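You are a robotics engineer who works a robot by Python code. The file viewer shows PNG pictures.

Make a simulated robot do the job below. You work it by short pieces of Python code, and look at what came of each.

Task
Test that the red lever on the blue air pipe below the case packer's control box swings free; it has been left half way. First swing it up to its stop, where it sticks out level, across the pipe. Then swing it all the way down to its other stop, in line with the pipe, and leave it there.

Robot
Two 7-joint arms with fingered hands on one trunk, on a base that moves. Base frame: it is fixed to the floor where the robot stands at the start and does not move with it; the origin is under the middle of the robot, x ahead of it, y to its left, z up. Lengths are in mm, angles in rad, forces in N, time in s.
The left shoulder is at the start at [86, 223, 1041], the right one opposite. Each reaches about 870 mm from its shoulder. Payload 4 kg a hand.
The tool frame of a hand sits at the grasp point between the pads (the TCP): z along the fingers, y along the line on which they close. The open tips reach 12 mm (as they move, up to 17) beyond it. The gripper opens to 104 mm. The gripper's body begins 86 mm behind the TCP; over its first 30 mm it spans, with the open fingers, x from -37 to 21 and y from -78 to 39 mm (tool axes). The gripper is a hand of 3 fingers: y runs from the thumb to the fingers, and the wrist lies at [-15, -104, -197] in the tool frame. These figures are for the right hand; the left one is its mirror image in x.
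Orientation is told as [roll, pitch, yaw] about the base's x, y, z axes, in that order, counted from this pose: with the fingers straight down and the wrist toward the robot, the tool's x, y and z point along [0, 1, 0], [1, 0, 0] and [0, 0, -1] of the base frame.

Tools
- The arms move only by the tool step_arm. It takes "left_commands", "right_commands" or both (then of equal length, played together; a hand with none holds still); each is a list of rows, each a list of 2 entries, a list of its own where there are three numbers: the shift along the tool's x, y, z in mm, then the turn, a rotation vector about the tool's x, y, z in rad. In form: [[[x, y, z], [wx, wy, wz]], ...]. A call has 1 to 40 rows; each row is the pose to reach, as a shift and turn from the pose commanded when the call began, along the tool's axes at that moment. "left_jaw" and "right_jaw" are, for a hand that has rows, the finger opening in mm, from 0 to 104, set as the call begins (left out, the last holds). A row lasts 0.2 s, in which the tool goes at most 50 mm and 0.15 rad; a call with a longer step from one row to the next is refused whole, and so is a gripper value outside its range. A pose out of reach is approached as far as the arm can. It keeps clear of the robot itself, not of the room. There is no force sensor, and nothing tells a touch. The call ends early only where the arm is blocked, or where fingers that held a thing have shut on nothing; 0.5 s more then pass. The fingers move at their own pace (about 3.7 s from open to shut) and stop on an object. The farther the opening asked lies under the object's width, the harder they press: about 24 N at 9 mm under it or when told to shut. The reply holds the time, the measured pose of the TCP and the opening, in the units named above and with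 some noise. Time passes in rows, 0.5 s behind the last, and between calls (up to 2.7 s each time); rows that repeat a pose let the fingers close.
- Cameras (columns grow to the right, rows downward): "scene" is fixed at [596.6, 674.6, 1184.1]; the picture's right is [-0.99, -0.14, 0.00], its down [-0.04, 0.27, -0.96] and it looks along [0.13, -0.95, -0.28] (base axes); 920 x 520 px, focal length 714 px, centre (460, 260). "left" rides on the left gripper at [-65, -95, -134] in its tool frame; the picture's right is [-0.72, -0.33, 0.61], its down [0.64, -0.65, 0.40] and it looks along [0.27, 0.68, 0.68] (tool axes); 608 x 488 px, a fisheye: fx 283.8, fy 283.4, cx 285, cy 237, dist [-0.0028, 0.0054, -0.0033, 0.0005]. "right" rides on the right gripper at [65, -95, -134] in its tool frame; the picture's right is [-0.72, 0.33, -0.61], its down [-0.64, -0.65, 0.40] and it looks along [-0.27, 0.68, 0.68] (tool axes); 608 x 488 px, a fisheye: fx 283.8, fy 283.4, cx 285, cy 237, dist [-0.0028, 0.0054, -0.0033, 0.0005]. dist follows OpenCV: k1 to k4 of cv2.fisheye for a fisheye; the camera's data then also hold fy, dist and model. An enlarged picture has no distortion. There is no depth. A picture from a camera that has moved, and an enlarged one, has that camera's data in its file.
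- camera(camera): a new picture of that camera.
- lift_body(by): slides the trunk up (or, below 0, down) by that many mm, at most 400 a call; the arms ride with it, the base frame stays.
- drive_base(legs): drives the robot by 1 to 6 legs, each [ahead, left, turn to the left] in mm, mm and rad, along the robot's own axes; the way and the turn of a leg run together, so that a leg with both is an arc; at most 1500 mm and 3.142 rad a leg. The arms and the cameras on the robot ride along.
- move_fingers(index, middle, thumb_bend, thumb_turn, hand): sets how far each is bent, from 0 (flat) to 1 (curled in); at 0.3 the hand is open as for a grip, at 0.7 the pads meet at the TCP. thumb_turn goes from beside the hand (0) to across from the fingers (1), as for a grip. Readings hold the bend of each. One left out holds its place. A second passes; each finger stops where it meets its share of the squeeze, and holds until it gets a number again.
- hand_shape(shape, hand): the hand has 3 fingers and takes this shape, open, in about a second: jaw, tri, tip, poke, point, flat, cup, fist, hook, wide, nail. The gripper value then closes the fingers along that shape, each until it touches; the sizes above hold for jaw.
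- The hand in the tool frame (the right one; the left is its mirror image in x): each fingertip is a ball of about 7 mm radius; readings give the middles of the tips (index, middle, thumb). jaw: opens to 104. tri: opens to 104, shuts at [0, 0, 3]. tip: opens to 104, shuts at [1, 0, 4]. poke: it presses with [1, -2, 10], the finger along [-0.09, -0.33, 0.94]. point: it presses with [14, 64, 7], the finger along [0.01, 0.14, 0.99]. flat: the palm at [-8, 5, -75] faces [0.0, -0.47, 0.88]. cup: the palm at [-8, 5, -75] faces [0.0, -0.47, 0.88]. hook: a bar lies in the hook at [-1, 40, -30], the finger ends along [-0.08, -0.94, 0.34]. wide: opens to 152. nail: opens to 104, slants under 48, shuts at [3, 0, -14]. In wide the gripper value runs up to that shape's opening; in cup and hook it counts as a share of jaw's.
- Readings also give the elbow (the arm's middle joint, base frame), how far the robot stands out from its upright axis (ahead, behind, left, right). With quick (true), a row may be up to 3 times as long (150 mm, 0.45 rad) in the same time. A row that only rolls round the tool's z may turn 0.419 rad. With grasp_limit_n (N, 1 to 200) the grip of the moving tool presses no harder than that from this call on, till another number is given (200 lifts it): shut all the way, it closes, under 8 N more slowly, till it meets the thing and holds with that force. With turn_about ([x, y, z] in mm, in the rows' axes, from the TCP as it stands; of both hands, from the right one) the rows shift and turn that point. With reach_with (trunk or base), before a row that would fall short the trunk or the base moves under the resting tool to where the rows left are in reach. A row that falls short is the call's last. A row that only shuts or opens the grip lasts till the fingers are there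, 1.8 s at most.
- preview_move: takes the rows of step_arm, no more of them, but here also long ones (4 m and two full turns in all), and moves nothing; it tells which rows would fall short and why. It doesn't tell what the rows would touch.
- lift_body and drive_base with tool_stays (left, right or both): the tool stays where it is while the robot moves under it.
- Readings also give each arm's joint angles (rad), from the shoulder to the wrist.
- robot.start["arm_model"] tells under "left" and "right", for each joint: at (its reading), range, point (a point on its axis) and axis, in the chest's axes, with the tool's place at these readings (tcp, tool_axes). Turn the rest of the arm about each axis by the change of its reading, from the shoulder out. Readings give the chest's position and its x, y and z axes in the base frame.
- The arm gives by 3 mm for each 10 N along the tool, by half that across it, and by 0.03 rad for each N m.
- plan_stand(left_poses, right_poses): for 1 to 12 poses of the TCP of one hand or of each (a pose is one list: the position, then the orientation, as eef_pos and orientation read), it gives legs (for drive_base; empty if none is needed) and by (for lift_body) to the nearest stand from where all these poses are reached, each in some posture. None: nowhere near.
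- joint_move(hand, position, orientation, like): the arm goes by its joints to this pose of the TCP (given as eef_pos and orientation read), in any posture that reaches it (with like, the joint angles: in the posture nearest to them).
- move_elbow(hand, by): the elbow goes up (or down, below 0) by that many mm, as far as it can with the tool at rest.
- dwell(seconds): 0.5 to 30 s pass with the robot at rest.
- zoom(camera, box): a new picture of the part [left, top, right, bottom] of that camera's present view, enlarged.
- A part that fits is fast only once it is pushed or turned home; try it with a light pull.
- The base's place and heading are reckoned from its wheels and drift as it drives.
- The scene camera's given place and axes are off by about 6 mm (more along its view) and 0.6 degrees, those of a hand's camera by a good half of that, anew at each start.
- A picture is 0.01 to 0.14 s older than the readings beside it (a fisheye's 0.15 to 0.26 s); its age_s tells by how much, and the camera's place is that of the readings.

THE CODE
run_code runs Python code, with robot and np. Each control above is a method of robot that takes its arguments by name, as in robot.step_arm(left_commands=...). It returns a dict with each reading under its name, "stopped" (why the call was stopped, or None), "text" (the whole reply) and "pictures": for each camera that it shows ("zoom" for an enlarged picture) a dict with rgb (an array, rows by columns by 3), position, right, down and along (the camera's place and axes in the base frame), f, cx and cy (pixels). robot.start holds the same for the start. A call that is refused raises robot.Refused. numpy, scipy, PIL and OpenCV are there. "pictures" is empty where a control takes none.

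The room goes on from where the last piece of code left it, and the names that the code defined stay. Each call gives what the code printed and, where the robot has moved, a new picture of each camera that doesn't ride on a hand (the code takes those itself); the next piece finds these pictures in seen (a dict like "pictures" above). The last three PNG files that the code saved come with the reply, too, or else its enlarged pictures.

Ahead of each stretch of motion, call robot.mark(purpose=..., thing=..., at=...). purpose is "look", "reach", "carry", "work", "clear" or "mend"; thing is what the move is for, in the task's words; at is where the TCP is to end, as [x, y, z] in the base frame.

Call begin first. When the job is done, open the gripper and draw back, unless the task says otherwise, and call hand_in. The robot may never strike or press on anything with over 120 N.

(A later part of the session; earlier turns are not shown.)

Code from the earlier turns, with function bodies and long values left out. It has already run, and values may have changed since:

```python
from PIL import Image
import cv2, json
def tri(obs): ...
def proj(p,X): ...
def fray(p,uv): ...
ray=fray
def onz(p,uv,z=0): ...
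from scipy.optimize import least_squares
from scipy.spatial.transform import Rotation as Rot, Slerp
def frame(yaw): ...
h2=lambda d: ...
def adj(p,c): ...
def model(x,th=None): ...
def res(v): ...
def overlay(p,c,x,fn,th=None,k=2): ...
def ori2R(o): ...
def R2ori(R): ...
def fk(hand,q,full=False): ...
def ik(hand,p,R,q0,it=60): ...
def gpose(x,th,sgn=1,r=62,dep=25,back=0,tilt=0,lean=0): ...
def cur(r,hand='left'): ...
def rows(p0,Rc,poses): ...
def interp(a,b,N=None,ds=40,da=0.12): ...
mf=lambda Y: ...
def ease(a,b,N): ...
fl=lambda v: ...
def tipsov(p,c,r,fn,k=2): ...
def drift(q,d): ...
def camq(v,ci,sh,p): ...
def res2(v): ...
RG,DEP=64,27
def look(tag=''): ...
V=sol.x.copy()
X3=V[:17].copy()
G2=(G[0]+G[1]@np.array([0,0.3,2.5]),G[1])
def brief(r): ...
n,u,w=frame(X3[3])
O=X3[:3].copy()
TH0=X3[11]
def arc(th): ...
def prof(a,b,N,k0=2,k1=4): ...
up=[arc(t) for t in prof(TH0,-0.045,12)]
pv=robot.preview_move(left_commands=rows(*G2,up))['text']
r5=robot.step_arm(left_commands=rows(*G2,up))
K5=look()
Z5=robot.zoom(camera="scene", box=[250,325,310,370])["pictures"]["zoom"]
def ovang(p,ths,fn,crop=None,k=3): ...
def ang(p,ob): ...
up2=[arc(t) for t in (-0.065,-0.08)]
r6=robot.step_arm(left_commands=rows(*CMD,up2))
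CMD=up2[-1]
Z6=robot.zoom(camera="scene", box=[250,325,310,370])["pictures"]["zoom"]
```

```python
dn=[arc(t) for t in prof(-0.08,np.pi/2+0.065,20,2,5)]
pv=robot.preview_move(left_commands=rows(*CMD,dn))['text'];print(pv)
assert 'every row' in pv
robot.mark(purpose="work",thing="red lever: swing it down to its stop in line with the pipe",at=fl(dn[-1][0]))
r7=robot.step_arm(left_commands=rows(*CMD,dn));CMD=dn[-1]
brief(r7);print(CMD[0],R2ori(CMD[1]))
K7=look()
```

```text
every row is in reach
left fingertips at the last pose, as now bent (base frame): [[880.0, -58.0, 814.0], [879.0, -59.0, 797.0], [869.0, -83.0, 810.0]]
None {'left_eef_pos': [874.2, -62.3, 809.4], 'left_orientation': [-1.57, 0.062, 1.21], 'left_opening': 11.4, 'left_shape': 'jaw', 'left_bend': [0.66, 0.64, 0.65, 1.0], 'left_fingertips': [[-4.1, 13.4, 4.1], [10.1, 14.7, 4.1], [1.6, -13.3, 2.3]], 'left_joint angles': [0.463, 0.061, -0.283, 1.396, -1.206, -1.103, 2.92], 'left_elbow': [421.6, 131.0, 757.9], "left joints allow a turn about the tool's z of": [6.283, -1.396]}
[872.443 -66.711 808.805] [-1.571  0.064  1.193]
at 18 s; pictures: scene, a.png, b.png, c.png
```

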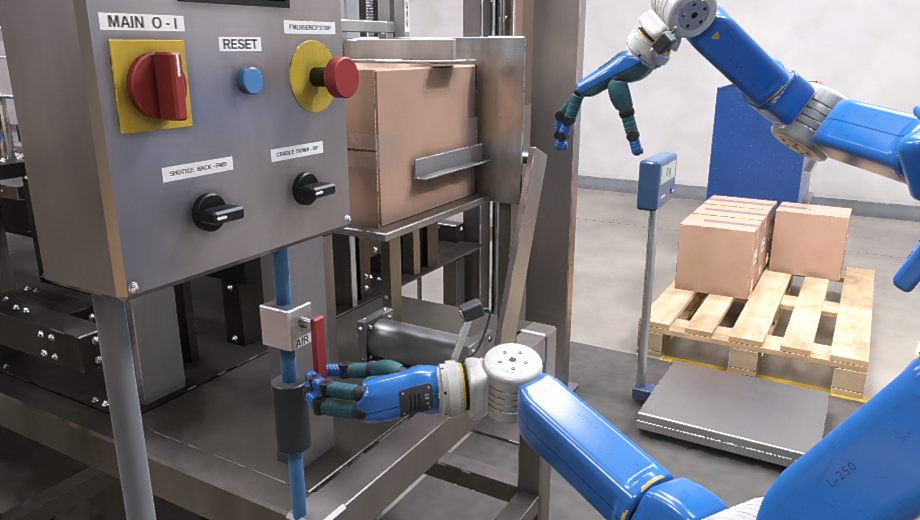

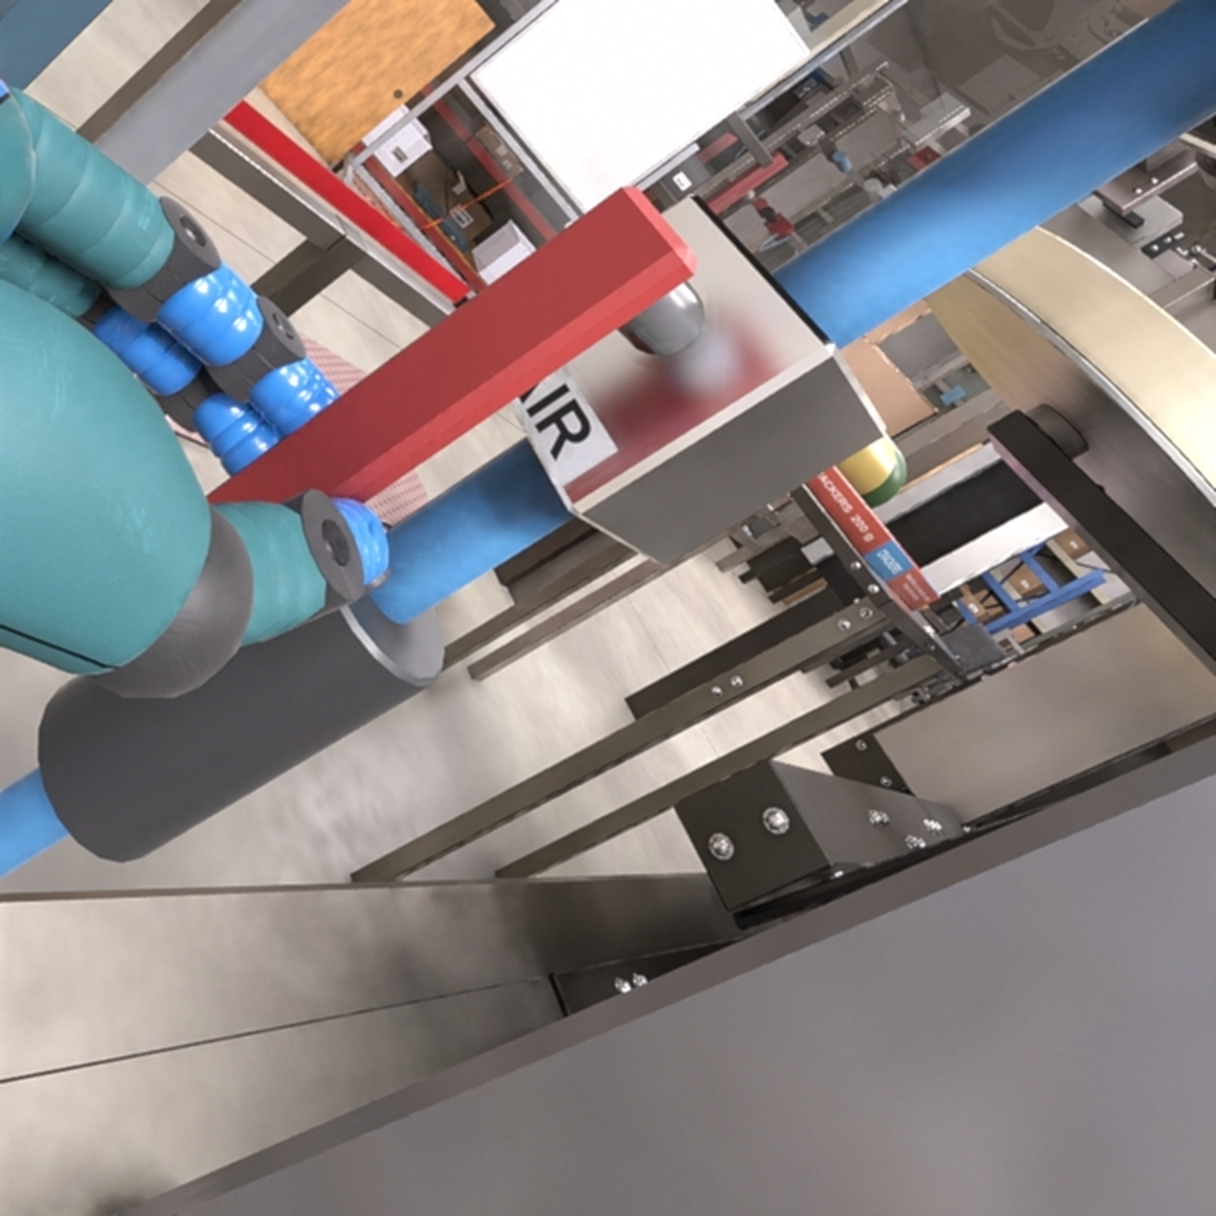

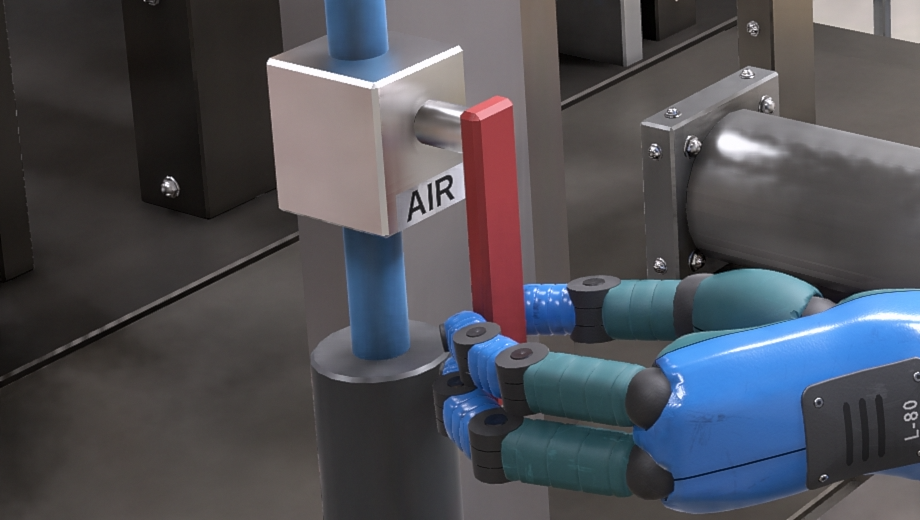

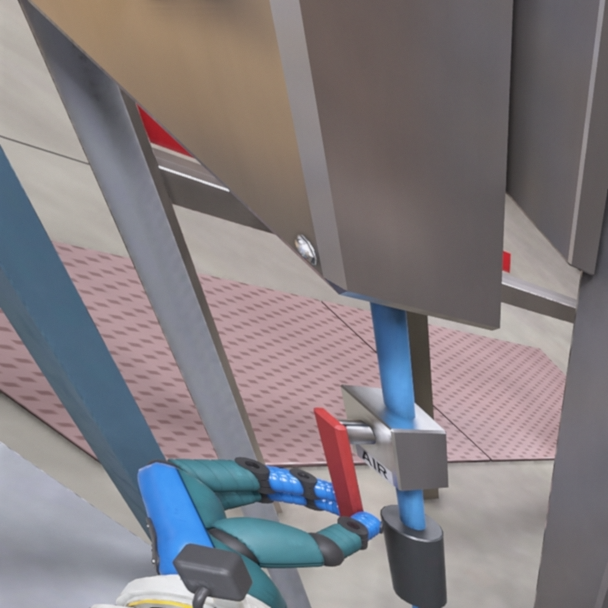

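```python
Z7=robot.zoom(camera="scene", box=[280,310,360,410])["pictures"]["zoom"]
def edge_angle(p,ymax=None):
    q=camq(V,2,-1,p);im=p['rgb'].astype(float);red=im[...,0]-(im[...,1]+im[...,2])/2
    F=O-X3[7]*n;out=[]
    for y in range(60,ymax or im.shape[0],4):
        xs=np.where(red[y]>50)[0]
        if len(xs)<35:continue
        x=xs.max();x=x+(red[y,x]-50)/(red[y,x]-red[y,x+1])
        o,d=ray(q,(x,y));Y=o+d*((F-o)@n)/(d@n);out.append([(Y-O)@u,(Y-O)@w])
    out=np.array(out);c=np.polyfit(out[:,1],out[:,0],1)
    return 90+np.degrees(np.arctan(c[0])),c[1],out[[0,-1]],len(out)
print(edge_angle(Z7,260))
q=camq(V,0,99,K7[0]);F=O-X3[7]*n
def onpl(q,uv,F):
    o,d=ray(q,((uv[0]+.5)/2-.5,(uv[1]+.5)/2-.5));Y=o+d*((F-o)@n)/(d@n);return np.array([(Y-O)@u,(Y-O)@w])
a_,b_=onpl(q,(623,187),F),onpl(q,(208,495),F);c_,d_=onpl(q,(831,348),O),onpl(q,(573,510),O)
print(a_,b_,np.degrees(np.arctan2(*(a_-b_)[::-1]*[1,-1])),'body edge',np.degrees(np.arctan2(*(c_-d_)[::-1]*[1,-1])))
Image.fromarray(Z7['rgb']).save('a.png')
```

```text
(np.float64(89.74822004975995), np.float64(-7.054900661061979), array([[ -7.05 ,   2.454],
       [ -6.879, -45.072]]), 50)
[8.607 8.388] [  7.694 -84.184] 90.56513572840984 body edge 90.49221200698564
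at 18 s; pictures: a.png
```

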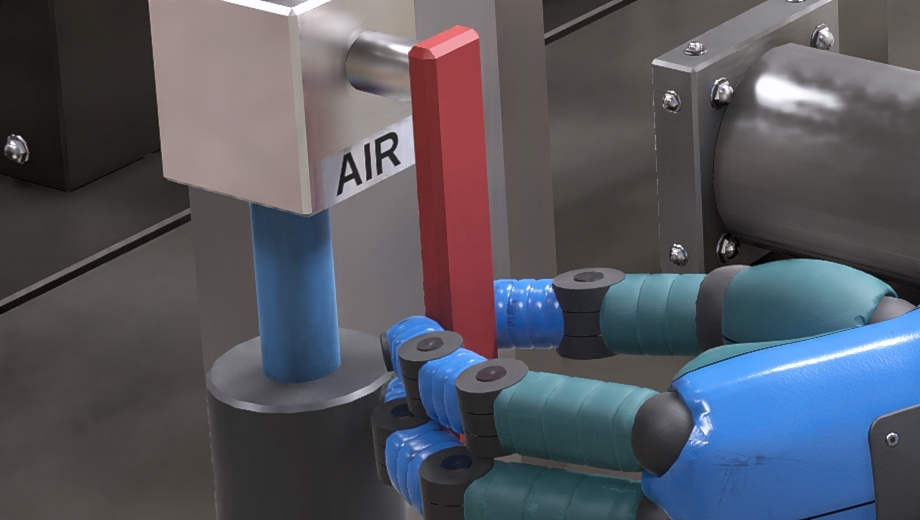

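```python
bk=[(CMD[0]-n*b,CMD[1]) for b in (10,30,60,90,115,130,135)]
print(robot.preview_move(left_commands=rows(*CMD,bk))['text'])
robot.mark(purpose="clear",thing="red lever on the blue air pipe",at=fl(bk[-1][0]))
r8=robot.step_arm(left_commands=[[[0,0,0],[0,0,0]]],left_jaw=56);brief(r8)
assert r8['left_opening']>38
r9=robot.step_arm(left_commands=rows(*CMD,bk),left_jaw=104);CMD=bk[-1];brief(r9)
Z9=robot.zoom(camera="scene", box=[280,310,360,410])["pictures"]["zoom"];print(edge_angle(Z9,460))
Image.fromarray(robot.zoom(camera="scene", box=[240,290,380,425])["pictures"]["zoom"]['rgb']).save('a.png')
Image.fromarray(robot.camera(camera="left")["pictures"]["left"]['rgb']).save('b.png')
```

```text
every row is in reach
left fingertips at the last pose, as now bent (base frame): [[755.0, -7.0, 812.0], [755.0, -7.0, 798.0], [743.0, -31.0, 808.0]]
None {'left_eef_pos': [871.1, -67.4, 807.9], 'left_orientation': [-1.57, 0.062, 1.201], 'left_opening': 55.8, 'left_shape': 'jaw', 'left_bend': [0.48, 0.48, 0.5, 1.0], 'left_fingertips': [[-6.1, 34.9, 4.0], [11.5, 34.9, 2.6], [-0.1, -36.1, 2.3]], 'left_joint angles': [0.461, 0.059, -0.286, 1.398, -1.204, -1.1, 2.92], 'left_elbow': [420.5, 133.4, 760.0], "left joints allow a turn about the tool's z of": [6.283, -1.396]}
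None {'left_eef_pos': [744.9, -18.1, 807.9], 'left_orientation': [-1.568, 0.062, 1.201], 'left_opening': 101.0, 'left_shape': 'jaw', 'left_bend': [0.31, 0.3, 0.32, 0.97], 'left_fingertips': [[-6.5, 57.1, 2.9], [10.2, 58.5, 4.8], [0.5, -59.5, 1.9]], 'left_joint angles': [0.108, 0.138, -0.464, 1.894, -1.223, -1.244, 2.812], 'left_elbow': [331.1, 201.2, 718.1], "left joints allow a turn about the tool's z of": [4.538, -1.047]}
(np.float64(88.92294363273041), np.float64(-7.476535254137711), array([[ -7.043,   2.456],
       [  3.064, -85.715]]), 95)
at 21 s; pictures: scene, a.png, b.png
```

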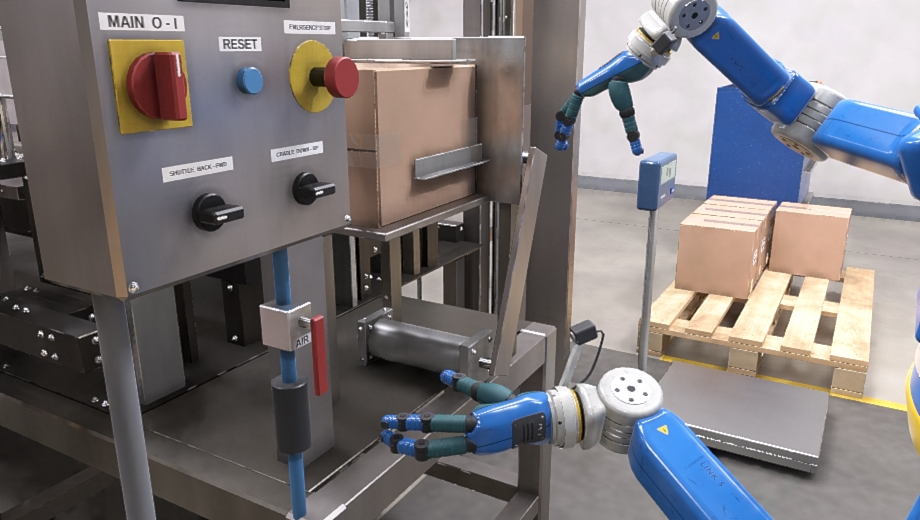

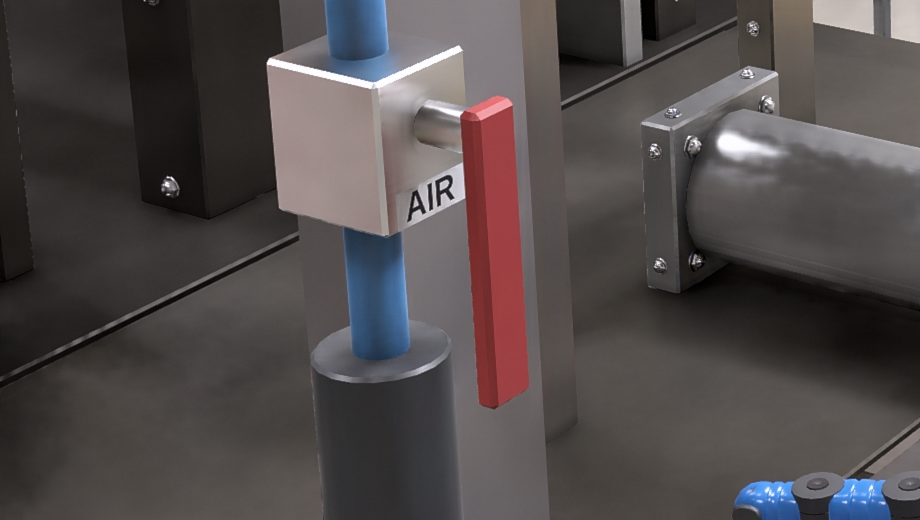

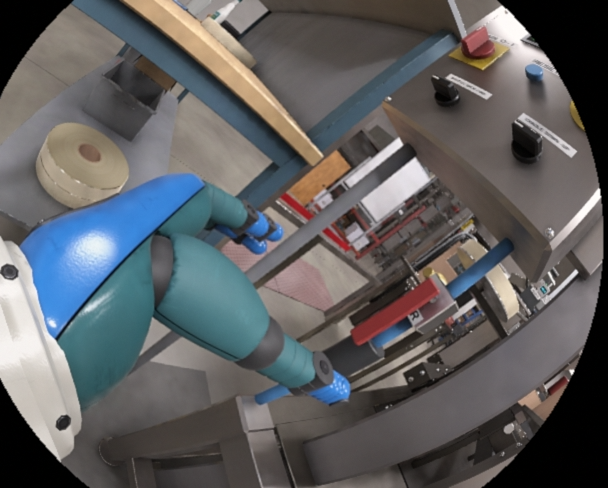

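```python
print(edge_angle(Z9,410),edge_angle(Z9,260))
```

```text
(np.float64(89.88082485029152), np.float64(-7.03635929041363), array([[ -7.043,   2.456],
       [ -6.796, -83.033]]), 88) (np.float64(89.89762384106169), np.float64(-7.029893254877714), array([[ -7.043,   2.456],
       [ -6.941, -45.097]]), 50)
at 21 s; pictures: none, as the robot has not moved
```

Request:
hand_in()

```text
Handed in.
```

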